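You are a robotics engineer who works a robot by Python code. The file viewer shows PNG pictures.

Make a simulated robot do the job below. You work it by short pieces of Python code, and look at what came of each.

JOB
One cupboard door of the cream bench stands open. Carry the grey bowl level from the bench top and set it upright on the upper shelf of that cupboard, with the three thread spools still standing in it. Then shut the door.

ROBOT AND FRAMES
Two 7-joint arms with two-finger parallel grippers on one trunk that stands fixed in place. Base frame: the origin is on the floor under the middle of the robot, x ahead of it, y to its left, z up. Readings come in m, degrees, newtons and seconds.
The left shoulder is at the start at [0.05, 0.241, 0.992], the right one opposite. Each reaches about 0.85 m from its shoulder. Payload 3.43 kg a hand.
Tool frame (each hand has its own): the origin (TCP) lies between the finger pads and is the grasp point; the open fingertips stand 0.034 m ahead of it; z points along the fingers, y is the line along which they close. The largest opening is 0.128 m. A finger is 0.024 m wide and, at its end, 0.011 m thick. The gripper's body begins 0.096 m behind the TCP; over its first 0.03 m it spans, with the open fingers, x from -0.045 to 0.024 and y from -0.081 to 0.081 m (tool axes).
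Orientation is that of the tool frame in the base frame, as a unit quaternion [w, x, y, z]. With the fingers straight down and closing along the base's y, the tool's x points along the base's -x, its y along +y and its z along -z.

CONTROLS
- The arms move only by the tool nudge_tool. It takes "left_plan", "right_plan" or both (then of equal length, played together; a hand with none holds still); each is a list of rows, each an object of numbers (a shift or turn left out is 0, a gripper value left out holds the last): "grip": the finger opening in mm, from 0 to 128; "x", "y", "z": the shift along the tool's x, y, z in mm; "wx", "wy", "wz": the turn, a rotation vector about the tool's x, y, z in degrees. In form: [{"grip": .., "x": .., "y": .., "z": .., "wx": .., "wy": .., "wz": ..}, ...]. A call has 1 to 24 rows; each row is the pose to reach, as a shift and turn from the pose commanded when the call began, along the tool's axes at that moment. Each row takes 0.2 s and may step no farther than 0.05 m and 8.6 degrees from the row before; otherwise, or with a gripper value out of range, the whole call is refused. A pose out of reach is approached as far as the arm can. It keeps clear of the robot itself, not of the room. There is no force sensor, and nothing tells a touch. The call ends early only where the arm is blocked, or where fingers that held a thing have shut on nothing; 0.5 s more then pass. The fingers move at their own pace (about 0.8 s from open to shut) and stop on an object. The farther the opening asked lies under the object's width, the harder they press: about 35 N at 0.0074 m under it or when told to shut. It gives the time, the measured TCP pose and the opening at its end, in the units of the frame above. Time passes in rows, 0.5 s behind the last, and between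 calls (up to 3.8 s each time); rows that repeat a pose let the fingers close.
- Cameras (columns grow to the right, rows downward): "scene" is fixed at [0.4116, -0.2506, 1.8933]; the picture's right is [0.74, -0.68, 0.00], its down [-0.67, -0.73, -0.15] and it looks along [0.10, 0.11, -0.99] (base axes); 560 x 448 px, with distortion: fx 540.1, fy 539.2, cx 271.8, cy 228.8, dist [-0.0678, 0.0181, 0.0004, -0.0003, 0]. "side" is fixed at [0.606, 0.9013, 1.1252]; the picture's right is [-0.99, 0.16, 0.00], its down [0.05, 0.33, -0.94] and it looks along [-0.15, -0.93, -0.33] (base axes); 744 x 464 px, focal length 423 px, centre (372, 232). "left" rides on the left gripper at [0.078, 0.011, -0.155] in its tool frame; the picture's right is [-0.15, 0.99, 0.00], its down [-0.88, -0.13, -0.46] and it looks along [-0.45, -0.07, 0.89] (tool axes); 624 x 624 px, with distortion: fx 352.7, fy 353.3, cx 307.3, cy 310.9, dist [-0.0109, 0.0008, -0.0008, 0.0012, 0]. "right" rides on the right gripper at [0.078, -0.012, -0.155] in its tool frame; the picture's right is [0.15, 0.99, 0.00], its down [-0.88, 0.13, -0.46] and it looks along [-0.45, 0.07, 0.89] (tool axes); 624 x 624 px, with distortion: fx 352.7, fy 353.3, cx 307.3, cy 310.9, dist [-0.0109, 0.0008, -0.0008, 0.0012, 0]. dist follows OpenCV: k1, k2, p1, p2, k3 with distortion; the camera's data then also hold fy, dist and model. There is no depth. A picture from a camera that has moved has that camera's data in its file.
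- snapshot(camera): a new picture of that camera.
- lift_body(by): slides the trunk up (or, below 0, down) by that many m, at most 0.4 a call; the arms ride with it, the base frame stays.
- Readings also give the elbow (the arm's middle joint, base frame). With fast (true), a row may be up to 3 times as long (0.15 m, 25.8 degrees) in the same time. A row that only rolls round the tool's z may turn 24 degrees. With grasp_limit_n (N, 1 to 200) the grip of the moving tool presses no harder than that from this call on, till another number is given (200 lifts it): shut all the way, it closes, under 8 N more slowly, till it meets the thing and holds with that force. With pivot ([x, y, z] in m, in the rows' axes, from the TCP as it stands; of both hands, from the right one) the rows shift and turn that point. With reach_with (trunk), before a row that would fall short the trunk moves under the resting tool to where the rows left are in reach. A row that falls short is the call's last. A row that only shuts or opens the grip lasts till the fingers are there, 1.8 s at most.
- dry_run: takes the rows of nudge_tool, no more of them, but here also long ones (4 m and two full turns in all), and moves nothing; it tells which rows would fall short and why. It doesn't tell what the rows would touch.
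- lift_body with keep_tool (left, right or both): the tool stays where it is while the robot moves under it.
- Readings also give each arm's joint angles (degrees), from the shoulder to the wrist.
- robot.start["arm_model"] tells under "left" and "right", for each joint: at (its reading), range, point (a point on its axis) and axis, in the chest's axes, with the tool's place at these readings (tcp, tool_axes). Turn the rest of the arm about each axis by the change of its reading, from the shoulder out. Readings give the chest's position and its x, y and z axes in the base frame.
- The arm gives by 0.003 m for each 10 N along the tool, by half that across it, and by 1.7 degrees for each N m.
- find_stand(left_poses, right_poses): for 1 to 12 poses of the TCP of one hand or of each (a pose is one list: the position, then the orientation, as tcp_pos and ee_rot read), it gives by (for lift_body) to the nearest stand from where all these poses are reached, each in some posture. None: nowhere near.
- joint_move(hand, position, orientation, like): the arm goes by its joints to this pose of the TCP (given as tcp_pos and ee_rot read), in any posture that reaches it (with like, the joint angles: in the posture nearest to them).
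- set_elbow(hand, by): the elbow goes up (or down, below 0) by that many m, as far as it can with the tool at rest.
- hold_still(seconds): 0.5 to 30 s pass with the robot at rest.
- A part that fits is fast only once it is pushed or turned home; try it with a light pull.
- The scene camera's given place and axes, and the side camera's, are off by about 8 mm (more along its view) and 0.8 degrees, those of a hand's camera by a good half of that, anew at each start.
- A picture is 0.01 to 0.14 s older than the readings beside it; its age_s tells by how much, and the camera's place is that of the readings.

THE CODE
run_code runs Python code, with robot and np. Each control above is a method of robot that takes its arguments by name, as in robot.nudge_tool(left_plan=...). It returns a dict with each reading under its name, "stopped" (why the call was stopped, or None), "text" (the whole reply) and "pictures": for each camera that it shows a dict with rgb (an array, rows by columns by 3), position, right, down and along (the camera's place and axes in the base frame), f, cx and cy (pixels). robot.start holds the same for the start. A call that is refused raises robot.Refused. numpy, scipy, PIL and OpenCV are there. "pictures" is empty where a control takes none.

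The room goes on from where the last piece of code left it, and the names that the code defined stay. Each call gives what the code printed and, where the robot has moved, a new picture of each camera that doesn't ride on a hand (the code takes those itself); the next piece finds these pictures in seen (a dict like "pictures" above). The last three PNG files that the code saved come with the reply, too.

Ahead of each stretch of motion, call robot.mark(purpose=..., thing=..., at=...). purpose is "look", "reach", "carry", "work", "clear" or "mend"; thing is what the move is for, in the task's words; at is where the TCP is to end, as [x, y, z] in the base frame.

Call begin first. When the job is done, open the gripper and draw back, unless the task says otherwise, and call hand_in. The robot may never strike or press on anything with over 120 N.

Request:
begin()

```text
The code runs in /workdir/runs/start0.
time_s: 0.0
left_tcp_pos: [0.4379, 0.0508, 1.153]
left_ee_rot: [0.0, 0.0, 1.0, -0.001]
left_gripper_width: 0.1282
left_joint angles: [147.1, -2.4, -123.2, 40.4, -28.8, 115.2, -140.6]
left_elbow: [0.2269, 0.2139, 1.2428]
right_tcp_pos: [0.4112, -0.2979, 1.1006]
right_ee_rot: [0.0, 0.0, 1.0, 0.0]
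right_gripper_width: 0.1279
right_joint angles: [149.3, 41.8, -116.1, 77.2, -51.7, 115.2, -146.0]
right_elbow: [0.1816, -0.4341, 1.1995]
trunk travel left (down, up): [-0.163, 0.238]
chest position: [-0.0012, -0.0005, 0.992]
chest axes: [[1.0, 0.0, 0.0], [0.0, 1.0, 0.0], [0.0, 0.0, 1.0]]
at 0 s; pictures: scene, side
```

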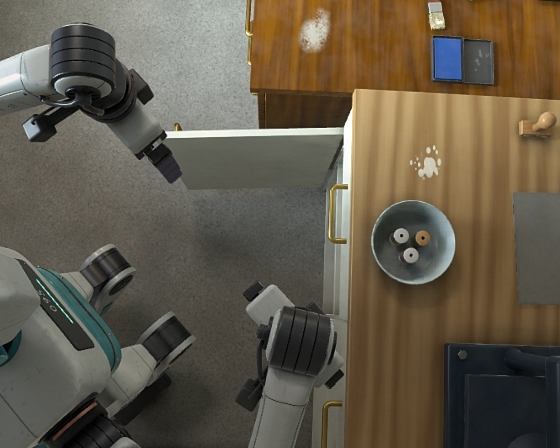

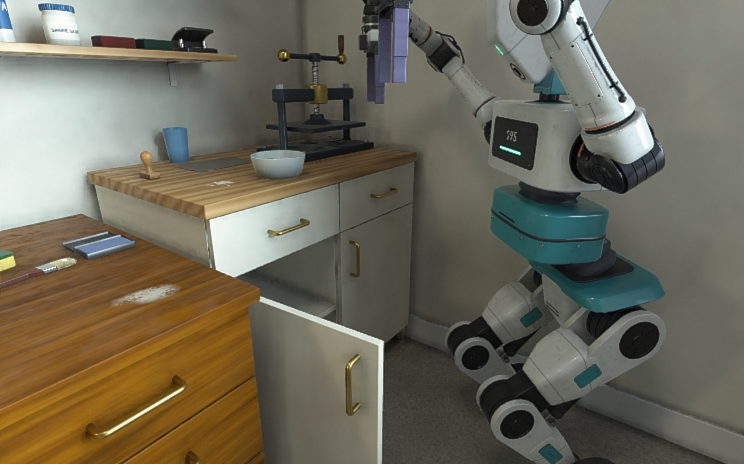

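```python
import cv2, json
from PIL import Image
print({k:(v if k not in('pictures',) else list(v.keys())) for k,v in robot.start.items()})
P0={}
for c in ['scene','side','left','right']:
    r=robot.snapshot(camera=c)
    p=r['pictures'][c]; P0[c]=p
    print(c,{k:v for k,v in p.items() if k!='rgb'})
    Image.fromarray(p['rgb']).save(f'{c}0.png')
def up(p,box,s,name):
    x0,y0,x1,y1=box
    im=Image.fromarray(p['rgb'][y0:y1,x0:x1]).resize(((x1-x0)*s,(y1-y0)*s),Image.BICUBIC); im.save(name)
up(P0['scene'],(0,0,560,448),2,'a.png')
Image.fromarray(np.hstack([P0['left']['rgb'],P0['right']['rgb']])).save('b.png')
up(P0['side'],(0,0,744,464),2,'c.png')
```

```text
{'stopped': None, 'text': 'time_s: 0.0\nleft_tcp_pos: [0.4379, 0.0508, 1.153]\nleft_ee_rot: [0.0, 0.0, 1.0, -0.001]\nleft_gripper_width: 0.1282\nleft_joint angles: [147.1, -2.4, -123.2, 40.4, -28.8, 115.2, -140.6]\nleft_elbow: [0.2269, 0.2139, 1.2428]\nright_tcp_pos: [0.4112, -0.2979, 1.1006]\nright_ee_rot: [0.0, 0.0, 1.0, 0.0]\nright_gripper_width: 0.1279\nright_joint angles: [149.3, 41.8, -116.1, 77.2, -51.7, 115.2, -146.0]\nright_elbow: [0.1816, -0.4341, 1.1995]\ntrunk travel left (down, up): [-0.163, 0.238]\nchest position: [-0.0012, -0.0005, 0.992]\nchest axes: [[1.0, 0.0, 0.0], [0.0, 1.0, 0.0], [0.0, 0.0, 1.0]]', 'time_s': 0.0, 'left_tcp_pos': [0.4379, 0.0508, 1.153], 'left_ee_rot': [0.0, 0.0, 1.0, -0.001], 'left_gripper_width': 0.1282, 'left_joint angles': [147.1, -2.4, -123.2, 40.4, -28.8, 115.2, -140.6], 'left_elbow': [0.2269, 0.2139, 1.2428], 'right_tcp_pos': [0.4112, -0.2979, 1.1006], 'right_ee_rot': [0.0, 0.0, 1.0, 0.0], 'right_gripper_width': 0.1279, 'right_joint angles': [149.3, 41.8, -116.1, 77.2, -51.7, 115.2, -146.0], 'right_elbow': [0.1816, -0.4341, 1.1995], 'trunk travel left (down, up)': [-0.163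, 0.238], 'chest position': [-0.0012, -0.0005, 0.992], 'chest axes': [[1.0, 0.0, 0.0], [0.0, 1.0, 0.0], [0.0, 0.0, 1.0]], 'pictures': ['scene', 'right', 'left', 'side'], 'arm_model': {'left': {'at': [147.14, -2.38, -123.21, 40.4, -28.81, 115.16, -140.61], 'range': [[-66.0, 170.0], [-23.0, 147.0], [-147.0, 147.0], [2.0, 144.0], [-164.0, 164.0], [-115.0, 115.0], [-172.0, 172.0]], 'point': [[0.05, 0.1767, 0.0], [0.05, 0.2411, 0.0], [0.1004, 0.2373, 0.0781], [0.2269, 0.2116, 0.2536], [0.2943, 0.1687, 0.3105], [0.4368, 0.0517, 0.3978], [0.437, 0.0517, 0.3428]], 'axis': [[0.0, -1.0, 0.0], [-0.84, 0.0, 0.5426], [-0.5421, 0.0415, -0.8393], [0.7151, 0.5473, -0.4348], [-0.6988, 0.5734, -0.4276], [0.634, 0.7733, 0.0008], [-0.0026, 0.0011, 1.0]], 'slides': [False, False, False, False, False, False, False], 'tcp': [0.4375, 0.0515, 0.1618], 'tool_axes': [[-1.0, -0.0008, -0.0026], [-0.0008, 1.0, -0.0011], [0.0026, -0.0011, -1.0]]}, 'right': {'at': [149.34, 41.8, -116.09, 77.22, -51.69, 115.16, -146.05], 'range': [[-66.0, 170.0], [-23.0, 147.0], [-147.0, 147.0], [2.0, 144.0], [-164.0, 164.0], [-115.0, 115.0], [-172.0, 172.0]], 'point': [[0.05, -0.1768, 0.0], [0.05, -0.2412, 0.0], [0.0854, -0.3031, 0.0596], [0.1815, -0.4344, 0.2046], [0.258, -0.4018, 0.2566], [0.4112, -0.2987, 0.3434], [0.4112, -0.2987, 0.2884]], 'axis': [[0.0, -1.0, 0.0], [0.8602, 0.0, -0.51], [0.3802, -0.6665, 0.6413], [-0.623, 0.3279, 0.7102], [0.7508, 0.5055, 0.4252], [-0.5585, 0.8295, 0.0], [0.0, 0.0, -1.0]], 'slides': [False, False, False, False, False, False, False], 'tcp': [0.4112, -0.2987, 0.1074], 'tool_axes': [[-1.0, -0.0001, 0.0], [-0.0001, 1.0, 0.0], [0.0, 0.0, -1.0]]}}}
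scene {'position': array([ 0.4116, -0.2506,  1.8933]), 'right': array([ 0.7373, -0.6756,  0.    ]), 'down': array([-0.6683, -0.7295, -0.1456]), 'along': array([ 0.0984,  0.1074, -0.9893]), 'f': 540.1, 'cx': 271.8, 'cy': 228.8, 'fy': 539.2, 'dist': array([-0.0678,  0.0181,  0.0004, -0.0003,  0.    ]), 'model': 'radial', 'age_s': 0.026}
side {'position': array([0.606 , 0.9013, 1.1252]), 'right': array([-0.9869,  0.1613,  0.    ]), 'down': array([ 0.054 ,  0.3306, -0.9422]), 'along': array([-0.152 , -0.9299, -0.3349]), 'f': 423.2, 'cx': 372.0, 'cy': 232.0, 'age_s': 0.041}
left {'position': array([0.3597, 0.062 , 1.309 ]), 'right': array([ 1.463e-01,  9.892e-01, -9.000e-04]), 'down': array([ 0.8798, -0.1297,  0.4573]), 'along': array([ 0.4523, -0.0676, -0.8893]), 'f': 352.7, 'cx': 307.3, 'cy': 310.9, 'fy': 353.3, 'dist': array([-0.0109,  0.0008, -0.0008,  0.0012,  0.    ]), 'model': 'radial', 'age_s': 0.045}
right {'position': array([ 0.3321, -0.3102,  1.2544]), 'right': array([-1.463e-01,  9.892e-01, -1.000e-04]), 'down': array([0.8808, 0.1304, 0.4552]), 'along': array([ 0.4503,  0.0665, -0.8904]), 'f': 352.7, 'cx': 307.3, 'cy': 310.9, 'fy': 353.3, 'dist': array([-0.0109,  0.0008, -0.0008,  0.0012,  0.    ]), 'model': 'radial', 'age_s': 0.037}
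at 0 s; pictures: a.png, b.png, c.png
```

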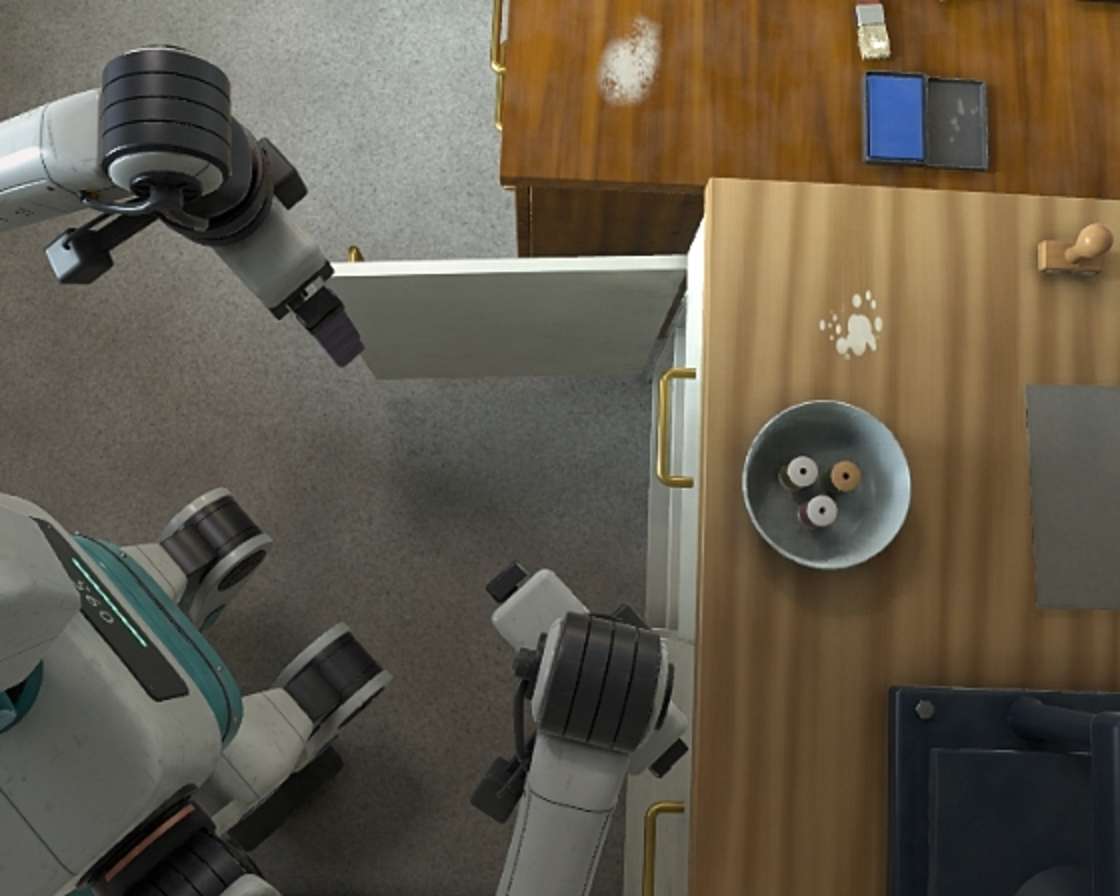

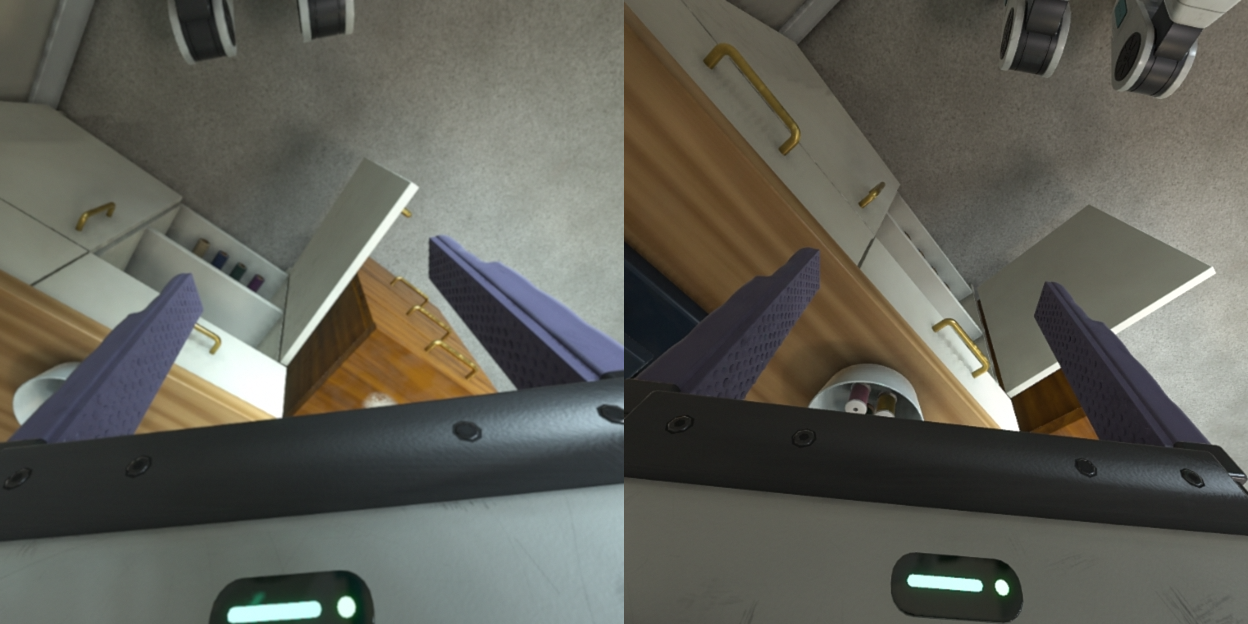

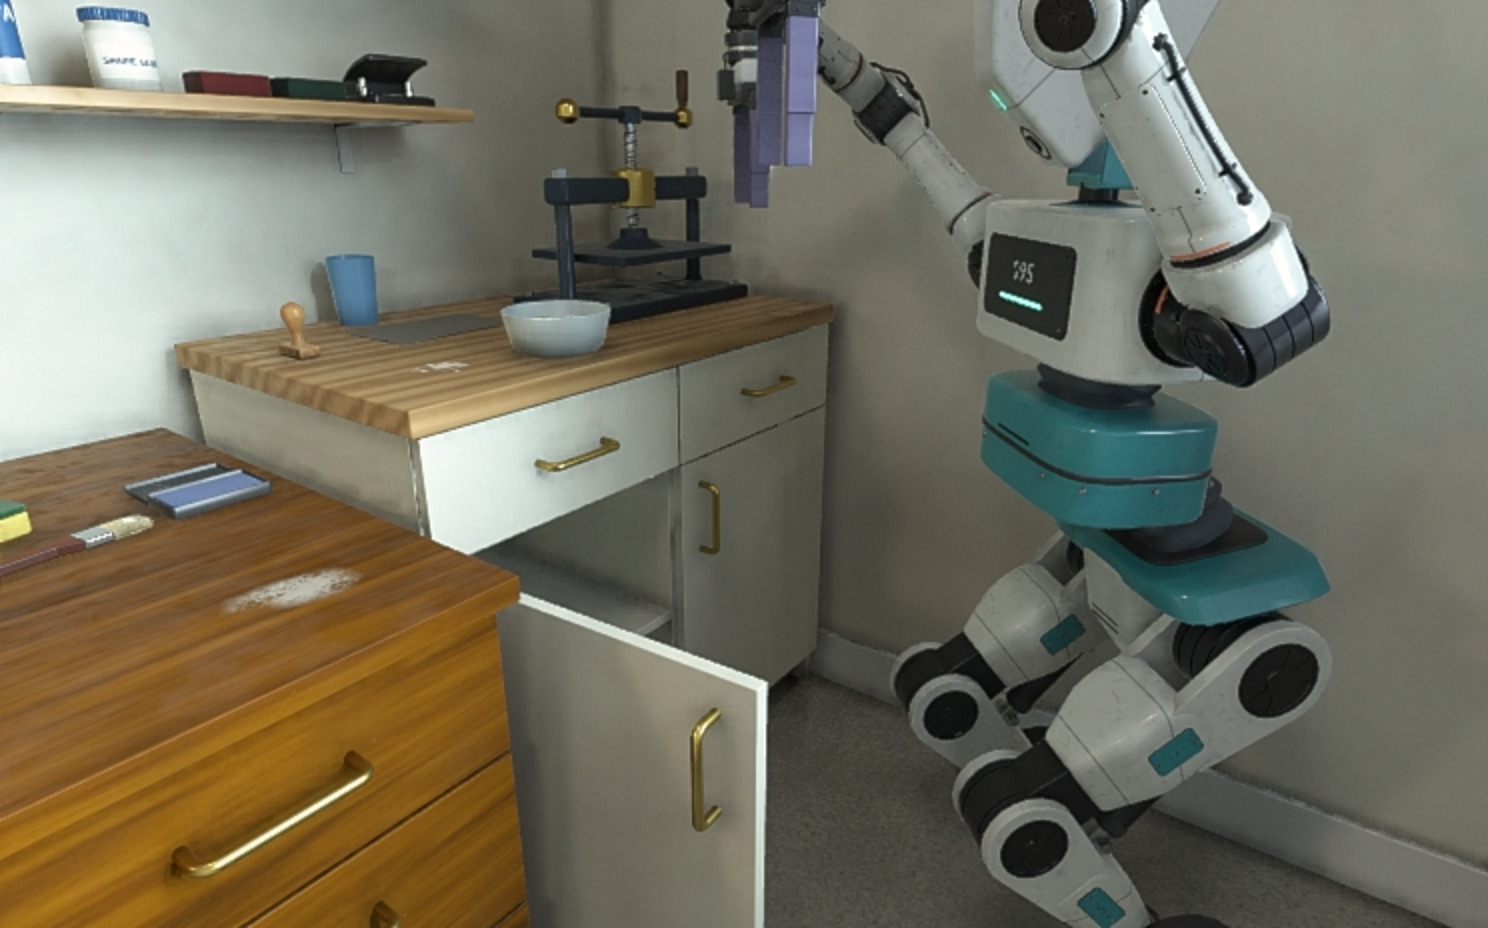

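```python
def ray(p,uv):
    uv=np.array(uv,float).reshape(-1,1,2)
    K=np.array([[p['f'],0,p['cx']],[0,p.get('fy',p['f']),p['cy']],[0,0,1]])
    d=np.array(p.get('dist',np.zeros(5)),float)
    n=cv2.undistortPoints(uv,K,d).reshape(-1,2)
    R=np.array([p['right'],p['down'],p['along']])
    v=np.c_[n,np.ones(len(n))]@R
    v/=np.linalg.norm(v,axis=1)[:,None]
    return np.array(p['position']),(v[0] if len(v)==1 else v)
def proj(p,X):
    X=np.array(X,float).reshape(-1,3)
    R=np.array([p['right'],p['down'],p['along']])
    K=np.array([[p['f'],0,p['cx']],[0,p.get('fy',p['f']),p['cy']],[0,0,1]])
    d=np.array(p.get('dist',np.zeros(5)),float)
    c=(X-p['position'])@R.T
    uv,_=cv2.projectPoints(c,np.zeros(3),np.zeros(3),K,d)
    return uv.reshape(-1,2)
def tri(obs):
    A=np.zeros((3,3));b=np.zeros(3);rs=[]
    for p,uv in obs:
        o,v=ray(p,uv);M=np.eye(3)-np.outer(v,v);A+=M;b+=M@o;rs.append((o,M))
    X=np.linalg.solve(A,b)
    return X.round(4),[round(float(np.linalg.norm(M@(X-o))),4) for o,M in rs]
def onz(p,uv,z):
    o,v=ray(p,uv);return o+v*((z-o[2])/v[...,2])[...,None] if v.ndim>1 else o+v*(z-o[2])/v[2]
from PIL import ImageDraw
def zoom(p,box,s,name,step=10,gamma=1.0,pts=None):
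    x0,y0,x1,y1=box
    a=p['rgb'][y0:y1,x0:x1].astype(float)/255
    a=(a**gamma*255).astype(np.uint8)
    im=Image.fromarray(a).resize(((x1-x0)*s,(y1-y0)*s),Image.BICUBIC)
    d=ImageDraw.Draw(im)
    for x in range((x0//step+1)*step,x1,step):
        X=(x-x0+0.5)*s; d.line([X,0,X,6],fill=(255,0,0)); d.text((X-8,7),str(x),fill=(255,0,0))
    for y in range((y0//step+1)*step,y1,step):
        Y=(y-y0+0.5)*s; d.line([0,Y,6,Y],fill=(255,0,0)); d.text((8,Y-5),str(y),fill=(255,0,0))
    if pts is not None:
        for u,v in pts:
            X=(u-x0+0.5)*s;Y=(v-y0+0.5)*s; d.ellipse([X-1.5,Y-1.5,X+1.5,Y+1.5],fill=(0,255,0))
    im.save(name)
zoom(P0['left'],(0,140,440,460),3,'a.png',20,0.8)
zoom(P0['side'],(190,130,430,380),5,'b.png',10,0.7)
zoom(P0['scene'],(300,70,480,330),5,'c.png',10,0.8)
```

```text
at 0 s; pictures: a.png, b.png, c.png
```

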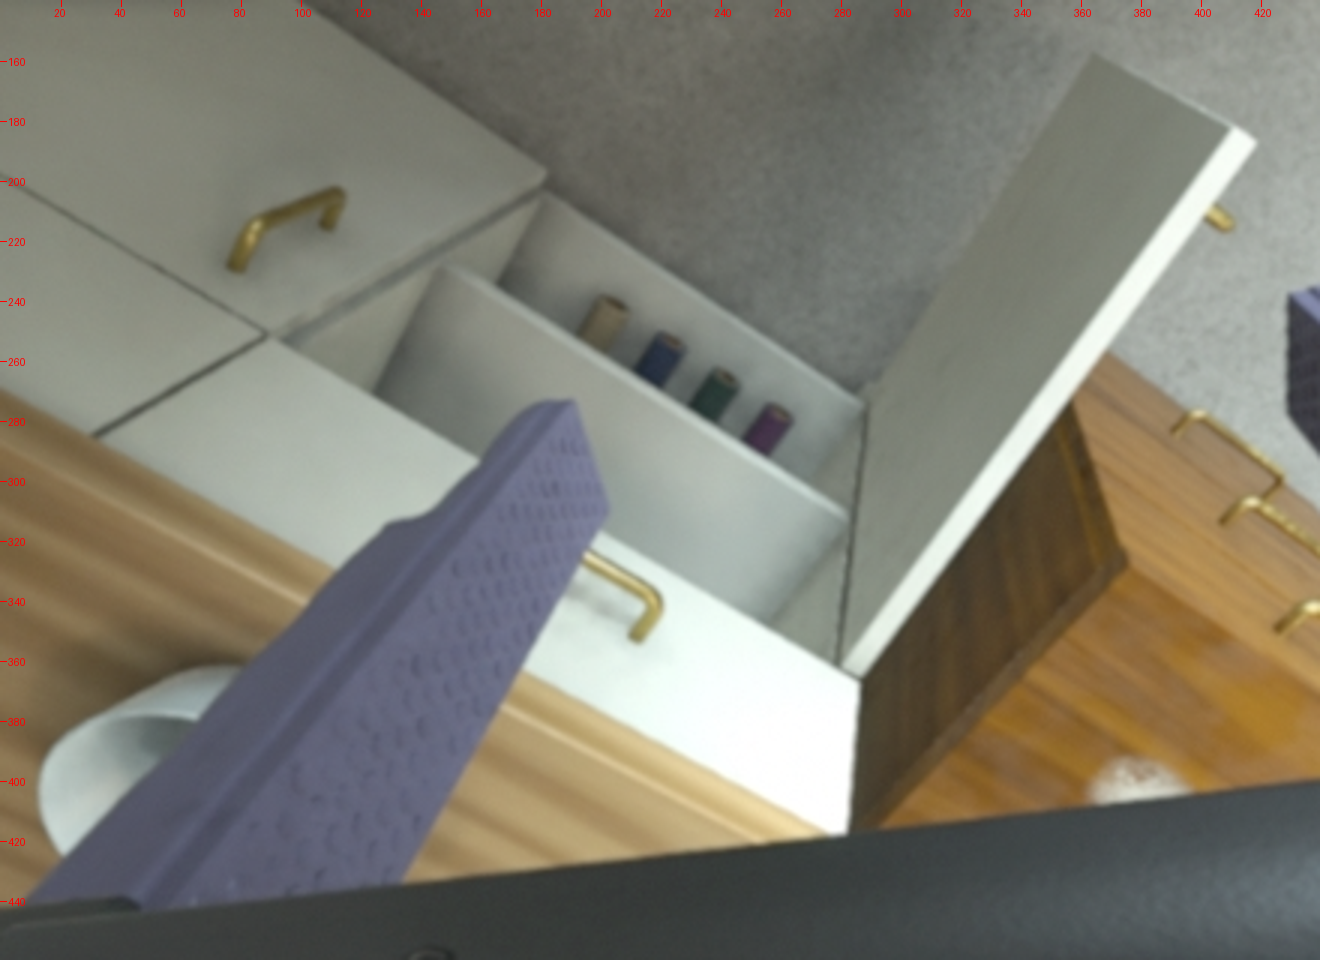

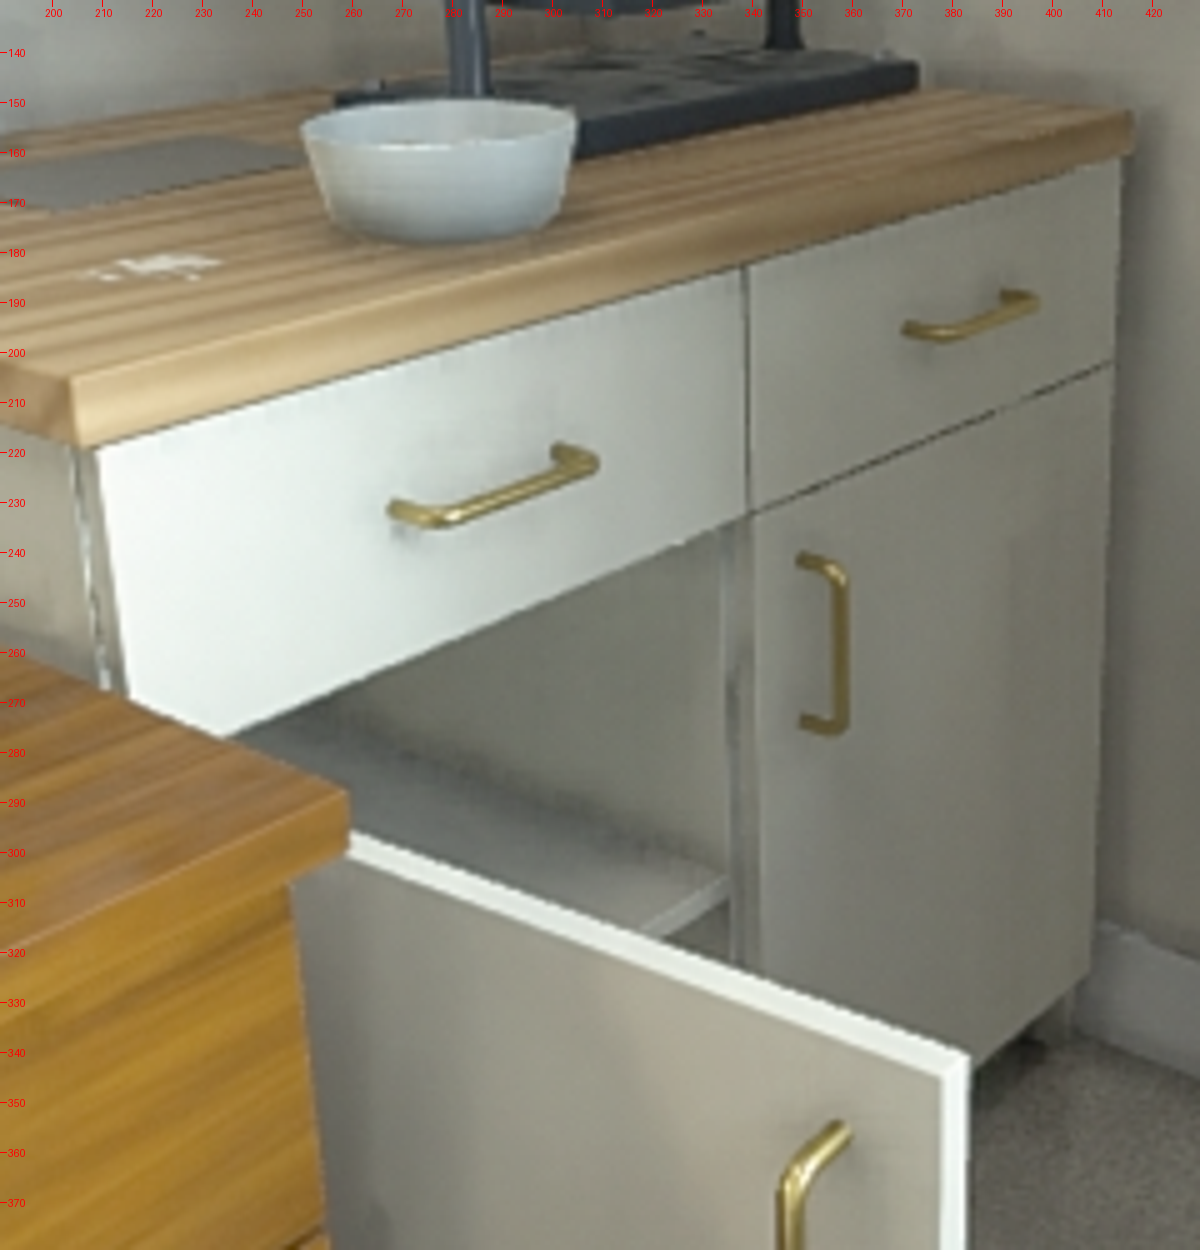

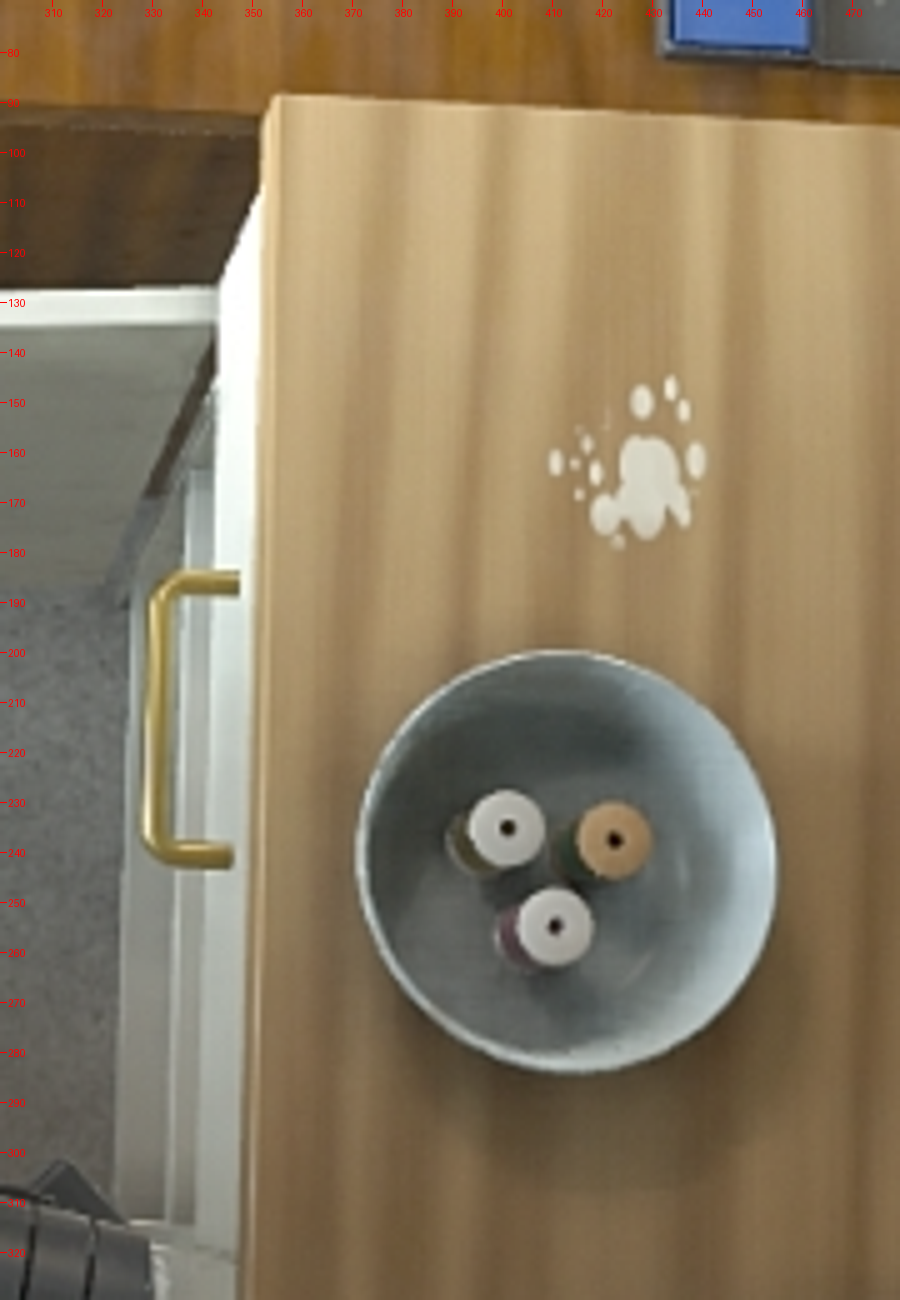

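```python
zoom(P0['right'],(170,160,610,440),3,'a.png',20,0.7)
zoom(P0['right'],(175,350,315,425),8,'b.png',10,0.7)
zoom(P0['right'],(50,10,330,290),4,'c.png',10,0.7)
S,D,L,Rr=P0['scene'],P0['side'],P0['left'],P0['right']
print('top corner',tri([(S,(355.5,88.5)),(D,(203.7,205))]))
print('handle foot L',tri([(S,(347,186)),(D,(268,231.3)),(L,(211.5,351.5))]))
print('handle foot R',tri([(S,(346,240.7)),(D,(301,220))]))
print('cross',tri([(D,(339.3,232.3)),(L,(89,251))]))
print('door top out',tri([(D,(383.3,340.5)),(L,(418,187))]))
print('shelf front right',tri([(D,(335,304.3)),(L,(146,229))]))
print('door2 handle top',tri([(D,(349.3,241.2)),(L,(78.5,228))]))
print('door2 handle bot',tri([(D,(349.8,273.7)),(L,(109,215))]))
```

```text
top corner (array([ 0.8279, -0.0432,  0.8701]), [0.0015, 0.0015])
handle foot L (array([ 0.7045, -0.1697,  0.7561]), [0.0034, 0.0017, 0.0047])
handle foot R (array([ 0.6219, -0.2524,  0.7575]), [0.0015, 0.0015])
cross (array([ 0.5015, -0.3768,  0.6692]), [0.0019, 0.0019])
door top out (array([0.4756, 0.2374, 0.6699]), [0.0005, 0.0005])
shelf front right (array([ 0.5238, -0.3839,  0.407 ]), [0.0004, 0.0004])
door2 handle top (array([ 0.4653, -0.4088,  0.6242]), [0.0031, 0.0031])
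door2 handle bot (array([ 0.4657, -0.4082,  0.5057]), [0.0032, 0.0032])
at 0 s; pictures: a.png, b.png, c.png
```

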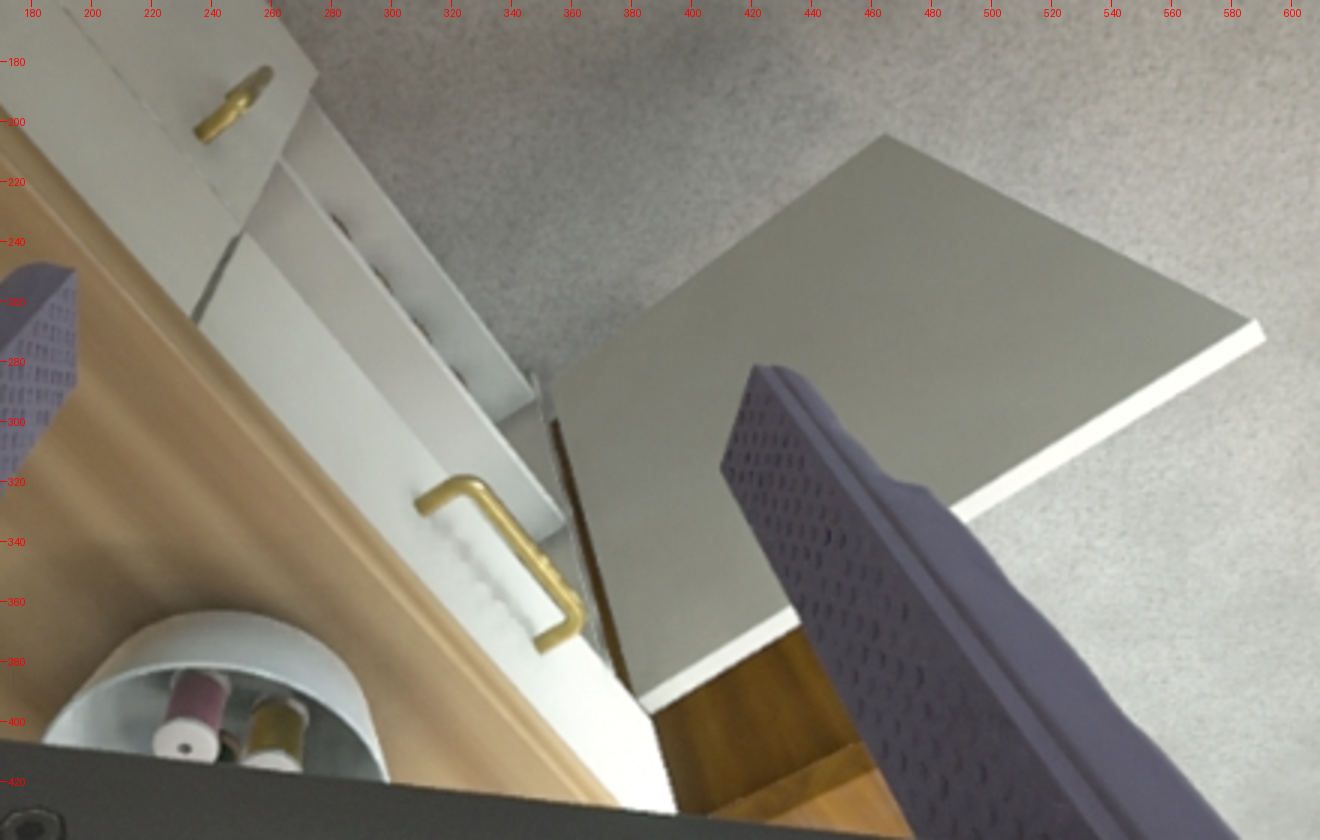

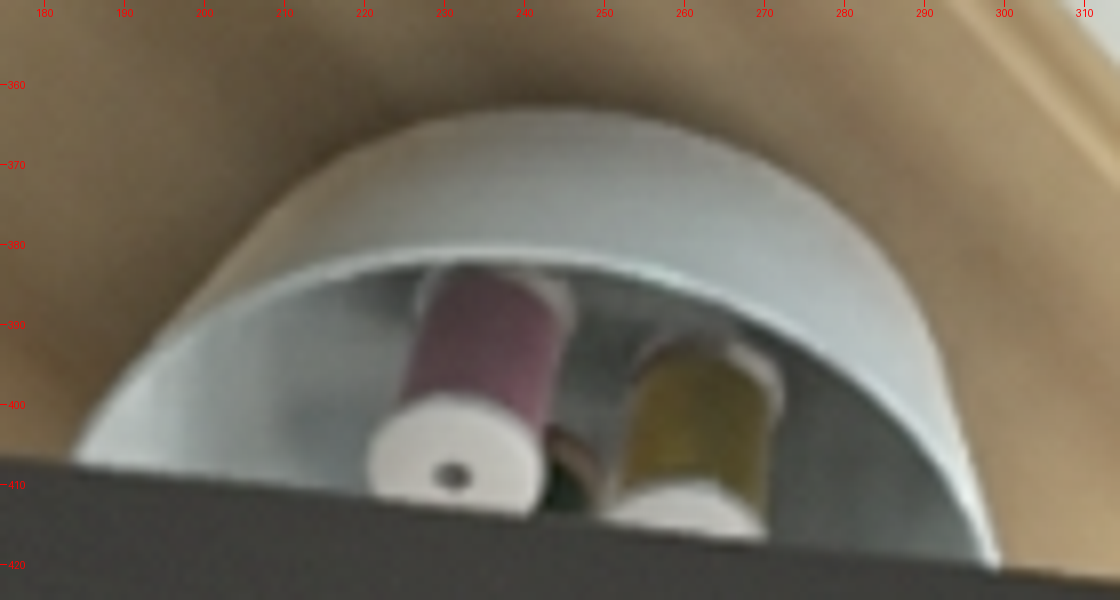

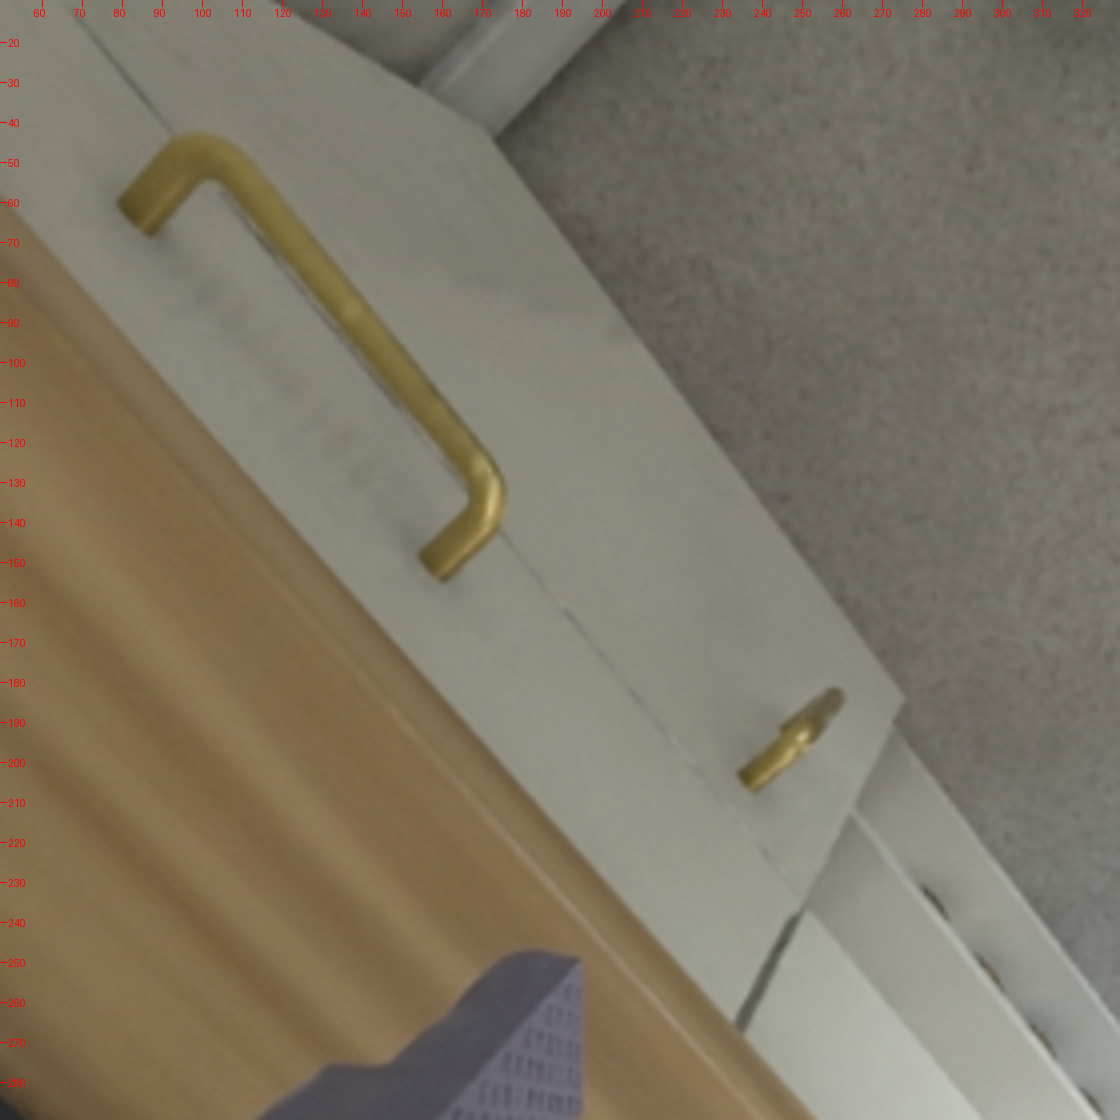

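```python
from scipy.optimize import least_squares
from scipy.spatial.transform import Rotation as Rot, Slerp
obs={
'topc':{'scene':(355.5,88.5),'side':(203.7,205)},
'hL':{'scene':(347,186),'side':(268,231.3),'left':(211.5,351.5),'right':(349,375)},
'hR':{'scene':(346,240.7),'side':(301,220),'right':(309,329)},
'cross':{'side':(339.3,232.3),'left':(89,251),'right':(249.7,236.7)},
'dto':{'side':(383.3,340.5),'left':(418,187),'right':(591.3,272.3)},
'dti':{'left':(410,181),'right':(587.5,265.7)},
'dbi':{'left':(364,157.5),'right':(464.3,204)},
'dhto':{'scene':(343,126.8),'left':(286,365.5),'right':(386.3,397.3)},
'dhti':{'left':(279.7,361),'right':(382,392.5)},
'shR':{'side':(335,304.3),'left':(146,229)},
'shL':{'left':(281,313.5),'right':(357,334.3)},
'd2t':{'side':(349.3,241.2),'left':(78.5,228),'right':(236.3,205)},
'd2b':{'side':(349.8,273.7),'left':(109,215)},
'h2L':{'scene':(341.5,403.5),'side':(371,195.3),'right':(157.5,152)},
'h2R':{'side':(390.5,188.7),'right':(82.7,64.3)},
'd2bl':{'left':(182,197.5),'right':(275.5,184.5)},
'd2br':{'side':(407,324),'right':(171.5,42)},
'spool':{'scene':(410.5,254.7),'right':(231,409)},
'chestc':{'scene':(250,89),'side':(259,287.5),'left':(374,328)},
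}
names=list(obs); cams=['scene','side','left','right']
def adj(p,x):
    q=dict(p); Rm=Rot.from_rotvec(x[3:6]).as_matrix()
    q['position']=p['position']+x[:3]
    for k in('right','down','along'): q[k]=Rm@p[k]
    return q
X0=np.array([tri([(P0[c],uv) for c,uv in obs[n].items()])[0] for n in names])
def res(x):
    r=[];C={}
    for i,c in enumerate(cams):
        d=x[i*6:i*6+6];C[c]=adj(P0[c],d);s=1 if i<2 else .55
        r+=list(d[:3]/(0.006*s))+list(d[3:]/(np.radians(.5)*s))
    X=x[24:].reshape(-1,3);Xd=dict(zip(names,X))
    for n,Xp in zip(names,X):
        for c,uv in obs[n].items(): r+=list((proj(C[c],Xp)[0]-uv)/0.7)
    for a,b in[('hL','hR'),('hL','h2L'),('hL','h2R'),('dto','dhto'),('dti','dhti'),('dto','dti'),('shR','shL'),('d2bl','d2br'),('d2bl','dbi')]:
        r.append((Xd[a][2]-Xd[b][2])/0.001)
    for a,b in[('d2t','d2b'),('dti','dbi'),('cross','d2bl')]:
        r+=list((Xd[a][:2]-Xd[b][:2])/0.0015)
    return np.array(r)
sol=least_squares(res,np.r_[np.zeros(24),X0.ravel()],loss='soft_l1',x_scale=0.01)
print(sol.cost, len(sol.fun))
CX={c:sol.x[i*6:i*6+6] for i,c in enumerate(cams)}
for c in cams: print(c,CX[c][:3].round(4),np.degrees(CX[c][3:]).round(2))
C={c:adj(P0[c],CX[c]) for c in cams}
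XX=dict(zip(names,sol.x[24:].reshape(-1,3)))
for n in names: print(n,XX[n].round(4))
pts=np.array([XX[n][:2] for n in['hL','hR','cross','d2t','d2b','h2L','h2R','d2bl','d2br']])
m=pts.mean(0);U,s,Vt=np.linalg.svd(pts-m);print(Vt,s,np.degrees(np.arctan2(Vt[0,1],Vt[0,0])))
```

```text
14.26894699932234 133
scene [ 0.0006 -0.0026 -0.001 ] [-0.16  0.05 -0.  ]
side [ 0.0036  0.0002 -0.0059] [-0.04  0.08 -0.01]
left [ 0.0023 -0.001  -0.001 ] [-0.03 -0.23  0.05]
right [-0.0075  0.0018  0.0039] [ 0.25 -0.76  0.26]
topc [ 0.831  -0.0476  0.8629]
hL [ 0.708  -0.1734  0.7506]
hR [ 0.6236 -0.2586  0.7505]
cross [ 0.5058 -0.3791  0.6659]
dto [0.4801 0.2374 0.664 ]
dti [0.4694 0.2242 0.6638]
dbi [0.47   0.2242 0.1031]
dhto [ 0.8222 -0.056   0.6638]
dhti [ 0.8088 -0.068   0.6636]
shR [ 0.5296 -0.3879  0.4004]
shL [ 0.8259 -0.086   0.4004]
d2t [ 0.4688 -0.4125  0.6185]
d2b [ 0.4694 -0.4124  0.4994]
h2L [ 0.3852 -0.4978  0.7508]
h2R [ 0.3008 -0.5831  0.7507]
d2bl [ 0.5044 -0.3794  0.103 ]
d2br [ 0.1864 -0.6926  0.103 ]
spool [ 0.6637 -0.3567  0.9116]
chestc [0.7059 0.1352 0.7418]
[[-0.70801933 -0.70619305]
 [ 0.70619305 -0.70801933]] [0.62888226 0.00342237] -135.07399055629259
at 0 s; pictures: none, as the robot has not moved
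```

```python
ang=np.radians(45.0)
Ub=np.array([np.cos(ang),np.sin(ang),0]);Nb=np.array([np.sin(ang),-np.cos(ang),0]);Z=np.array([0,0,1.])
O=np.array([0.5035,-0.378,0])
def toB(X): X=np.array(X)-O; return np.array([X@Ub,X@Nb,X@Z]).T
def frB(a,d,z): return O+a*Ub+d*Nb+z*Z
for n in names: print(n,toB(XX[n]).round(4))
rim={'scene':[(371,241),(412,199.5),(454.7,244),(414,284.3),(383,212.5),(442,211.5),(443,271.5),(383.5,271.5)],
'side':[(249.5,155),(304.8,153),(277,158.6),(277,149.4)],
'right':[(238,380.3),(184,406),(299.3,419),(210,384.5),(270,387.5)],
'left':[(12.5,402),(45,376),(20,424)]}
def rr(x):
    r=[]
    for c in rim:
        for uv in rim[c]:
            t=np.linspace(0,2*np.pi,3000)
            pp=proj(C[c],np.c_[x[0]+x[3]*np.cos(t),x[1]+x[3]*np.sin(t),np.full_like(t,x[2])])
            r.append(cv2.pointPolygonTest(pp.astype(np.float32),uv,True))
    return np.array(r)
s=least_squares(rr,[0.68,-0.34,0.92,0.075],diff_step=1e-3);print(s.x,s.fun.round(1));B=s.x
print(toB(B[:3]))
def circ(c,z,r,n=60):
    t=np.linspace(0,2*np.pi,n);return np.c_[c[0]+r*np.cos(t),c[1]+r*np.sin(t),np.full_like(t,z)]
allp=np.vstack([circ(B,B[2],B[3]),circ(B,0.864,0.055),circ(B,0.875,0.066)])
zoom(C['side'],(240,140,315,190),14,'a.png',10,1,proj(C['side'],allp))
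zoom(C['side'],(240,140,315,190),14,'c.png',10,1)
zoom(C['right'],(175,350,315,425),8,'b.png',10,0.7,proj(C['right'],allp))
for uv in[(410.5,254.7),(401,235),(422.3,237.5)]:
    X=onz(C['scene'],uv,0.912);print(X,toB(X)-toB(B[:3]))
```

```text
topc [ 0.4652 -0.0021  0.8629]
hL [ 2.893e-01 -1.000e-04  7.506e-01]
hR [1.693e-01 5.000e-04 7.505e-01]
cross [0.0008 0.0025 0.6659]
dto [ 0.4186 -0.4517  0.664 ]
dti [ 0.4017 -0.4499  0.6638]
dbi [ 0.4021 -0.4495  0.1031]
dhto [ 0.453  -0.0023  0.6638]
dhti [ 0.4351 -0.0033  0.6636]
shR [0.0115 0.0255 0.4004]
shL [0.4345 0.0215 0.4004]
d2t [-4.900e-02 -1.000e-04  6.185e-01]
d2b [-4.840e-02  2.000e-04  4.994e-01]
h2L [-0.1684  0.001   0.7508]
h2R [-0.2883  0.0017  0.7507]
d2bl [-0.0003  0.0016  0.103 ]
d2br [-0.4467 -0.0017  0.103 ]
spool [0.1283 0.0982 0.9116]
chestc [ 0.5061 -0.2198  0.7418]
[ 0.68054677 -0.34081296  0.92541881  0.07710191] [ 0.4 -0.1  0.2 -0.3  1.2 -0.7  0.6 -0.3  0.2 -0.3 -0.3 -0.4 -0.4  0.1
 -0.5 -0.2 -0.9  0.5  1.4 -0.6]
[0.15148618 0.09889576 0.92541881]
[ 0.66364549 -0.35655866  0.912     ] [-0.0230849  -0.00081711 -0.01341881]
[ 0.67623056 -0.31867069  0.912     ] [ 0.01260493 -0.01870897 -0.01341881]
[ 0.70212854 -0.34871009  0.912     ] [ 0.00967651  0.02084473 -0.01341881]
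at 0 s; pictures: a.png, c.png, b.png
```

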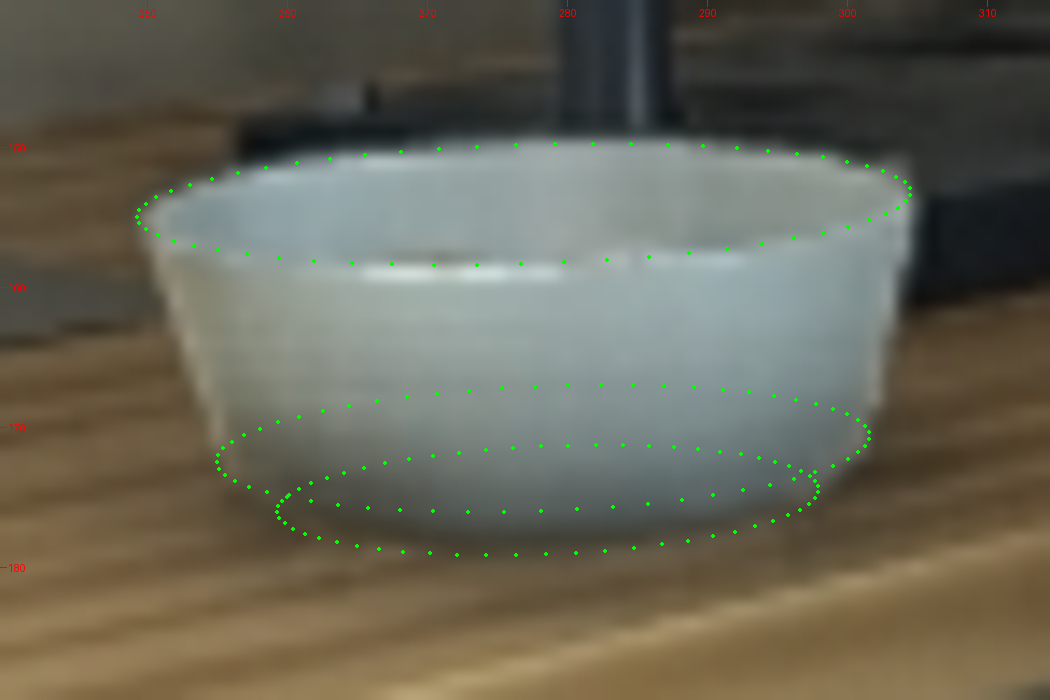

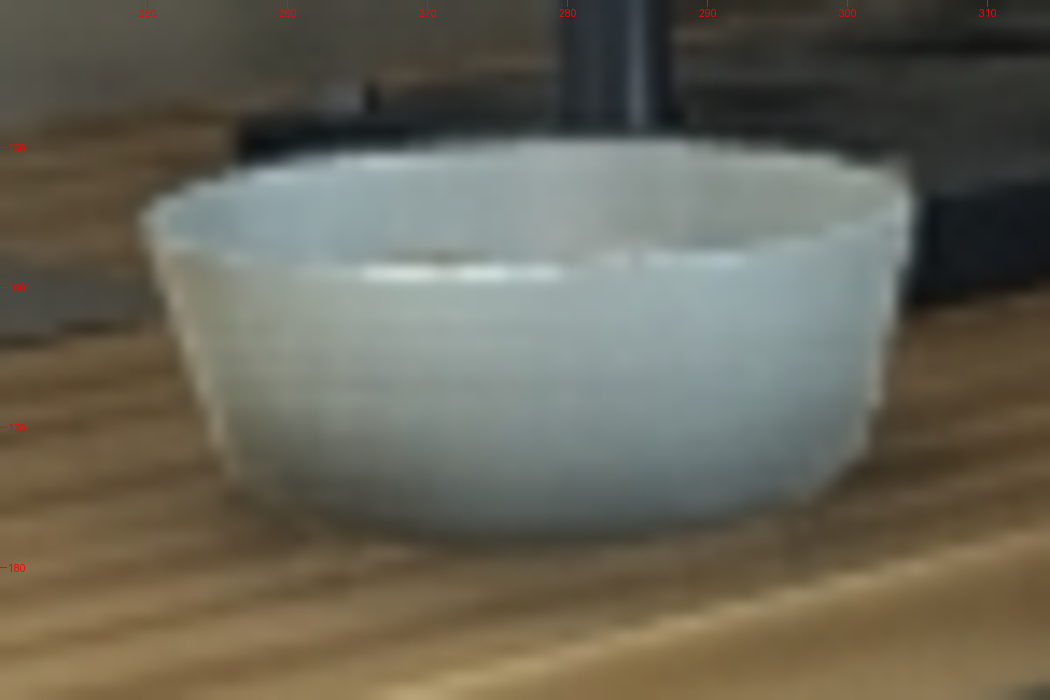

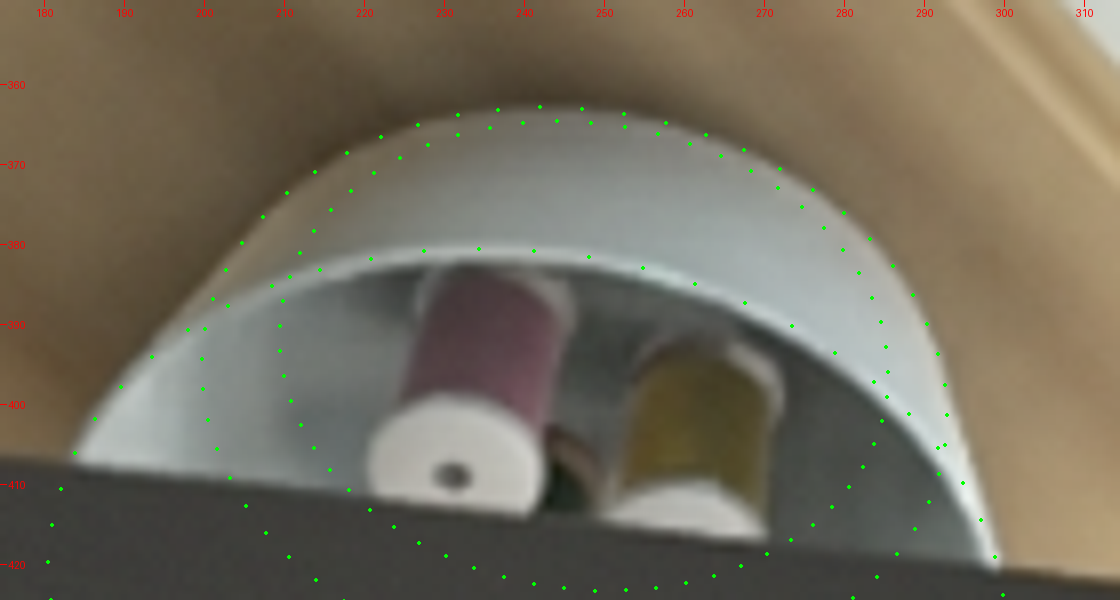

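```python
AM=robot.start['arm_model']
def fk(hand,q,chest):
    m=AM[hand];T=np.eye(4);pts=[]
    for i in range(7):
        p=np.array(m['point'][i]);ax=np.array(m['axis'][i]);ax/=np.linalg.norm(ax)
        pts.append((T@np.r_[p,1])[:3])
        Rm=Rot.from_rotvec(ax*np.radians(q[i]-m['at'][i])).as_matrix()
        A=np.eye(4);A[:3,:3]=Rm;A[:3,3]=p-Rm@p;T=T@A
    return (T@np.r_[m['tcp'],1])[:3]+chest,T[:3,:3]@np.array(m['tool_axes']).T,np.array(pts)+chest
def ik(hand,p,Rm,chest,q0,w=0.002):
    lo,hi=np.array(AM[hand]['range']).T
    q0=np.clip(q0,lo+.01,hi-.01)
    def f(q):
        t,Rq,_=fk(hand,q,chest)
        return np.r_[(t-p)*10,Rot.from_matrix(Rq@Rm.T).as_rotvec()*3,np.radians(q-q0)*w*10]
    s=least_squares(f,q0,bounds=(lo,hi));return s.x,np.linalg.norm(s.fun[:3])/10,np.degrees(np.linalg.norm(s.fun[3:6])/3)
def q2R(q): return Rot.from_quat([q[1],q[2],q[3],q[0]]).as_matrix()
def R2q(Rm): x=Rot.from_matrix(Rm).as_quat();return [x[3],x[0],x[1],x[2]]
ZT=0.863;ZS=0.4004;HB=0.0625;RB=0.077
TH=42.;LEAN=12.;IMM=0.042
def grasp(cb,hdeg,th=None):
    # cb: centre of the bowl's foot (base frame); hdeg: heading in bench axes (90 = into the bench)
    th=np.radians(TH if th is None else th);h=np.radians(hdeg);le=np.radians(LEAN)
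    hv=np.cos(h)*Ub+np.sin(h)*Nb; rad=np.cross(Z,hv)
    dn=-Z*np.cos(le)-rad*np.sin(le); y=rad*np.cos(le)-Z*np.sin(le)
    z=hv*np.cos(th)+dn*np.sin(th); x=np.cross(y,z)
    smin=-0.012/np.sin(th);smax=IMM*np.cos(th)+0.012*np.sin(th)
    sag=(smax-smin)**2/(8*0.072)
    rimp=cb+Z*HB+rad*RB
    p=rimp-hv*(smin+smax)/2+z*(IMM-0.034)-y*(sag+0.003)/2
    return p,np.c_[x,y,z]
cb0=np.array([B[0],B[1],ZT])
ch=np.array(robot.start['chest position']);chl=ch-[0,0,0.163]
q=np.array(robot.start['right_joint angles'])
for nm,cb,h,c in[('pre',cb0+Z*.07,75,ch),('g',cb0,75,ch),('back',frB(.13,-.15,ZT+.03),65,ch),('low',frB(.14,-.13,ZS+.03),65,chl),('in',frB(.15,.14,ZS),65,chl),('in',frB(.15,.14,ZS),55,chl),('in',frB(.17,.145,ZS),55,chl)]:
    p,Rm=grasp(cb,h);q,e,er=ik('right',p,Rm,c,q);_,_,pts=fk('right',q,c)
    print(nm,p.round(3),q.round(0),round(e,4),round(er,1),'tcpB',toB(p).round(3),'wr',toB(pts[5]).round(3),'el',toB(pts[3]).round(3))
def rows_from(p0,R0,poses,grips=None):
    out=[]
    for i,(p,Rm) in enumerate(poses):
        d=R0.T@(p-p0)*1000;w=np.degrees(Rot.from_matrix(R0.T@Rm).as_rotvec())
        r=dict(x=d[0],y=d[1],z=d[2],wx=w[0],wy=w[1],wz=w[2]);r={k:float(v) for k,v in r.items()}
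        if grips is not None and grips[i] is not None:r['grip']=float(grips[i])
        out.append(r)
    return out
cmd={h:(np.array(robot.start[h+'_tcp_pos']),q2R(robot.start[h+'_ee_rot'])) for h in('left','right')}
r=robot.dry_run(right_plan=rows_from(*cmd['right'],[grasp(cb0+Z*.07,75),grasp(cb0,75),grasp(cb0+Z*.03,75),grasp(frB(.13,-.15,ZT+.03),65)]));print(r)
f=lambda pr:list(pr[0])+R2q(pr[1])
print(robot.find_stand(right_poses=[f(grasp(frB(.15,.14,ZS),60))]))
print(robot.find_stand(right_poses=[f(grasp(frB(.15,.14,ZS),60)),f(grasp(cb0+Z*.05,75))]))
```

```text
pre [ 0.712 -0.276  0.991] [ 124.   13. -131.   57.  -93.   72. -116.] 0.0 0.0 tcpB [0.219 0.076 0.991] wr [ 0.206 -0.102  1.146] el [-0.08  -0.196  1.154]
g [ 0.712 -0.276  0.921] [ 120.   14. -134.   63.  -98.   68. -107.] 0.0 0.0 tcpB [0.219 0.076 0.921] wr [ 0.206 -0.102  1.076] el [-0.078 -0.184  1.133]
back [ 0.509 -0.111  0.951] [ 141.   10. -122.  107.  -91.   81.  -79.] 0.0 0.0 tcpB [ 0.193 -0.185  0.951] wr [ 0.149 -0.357  1.106] el [-0.106 -0.249  1.224]
low [ 0.531 -0.118  0.489] [ 101.   -2. -140.   97. -124.   74.  -50.] 0.0 0.0 tcpB [ 0.203 -0.165  0.489] wr [ 0.159 -0.337  0.643] el [ 0.008 -0.218  0.874]
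in [ 0.729 -0.302  0.459] [  88.   11. -145.   50. -120.   40.  -87.] 0.0001 0.0 tcpB [0.213 0.105 0.459] wr [ 0.169 -0.067  0.613] el [-0.044 -0.167  0.801]
in [ 0.716 -0.3    0.459] [  91.   17. -146.   61. -134.   35.  -82.] 0.0 0.0 tcpB [0.206 0.095 0.459] wr [ 0.132 -0.067  0.613] el [-0.071 -0.148  0.819]
in [ 0.734 -0.289  0.459] [  89.   14. -145.   54. -128.   33.  -88.] 0.0 0.0 tcpB [0.226 0.1   0.459] wr [ 0.152 -0.062  0.613] el [-0.057 -0.158  0.807]
{'stopped': None, 'text': 'every row is in reach', 'every row is in reach': '', 'pictures': {}}
{'stopped': None, 'text': 'by: None', 'by': None, 'pictures': {}}
{'stopped': None, 'text': 'by: None', 'by': None, 'pictures': {}}
at 0 s; pictures: scene, side
```

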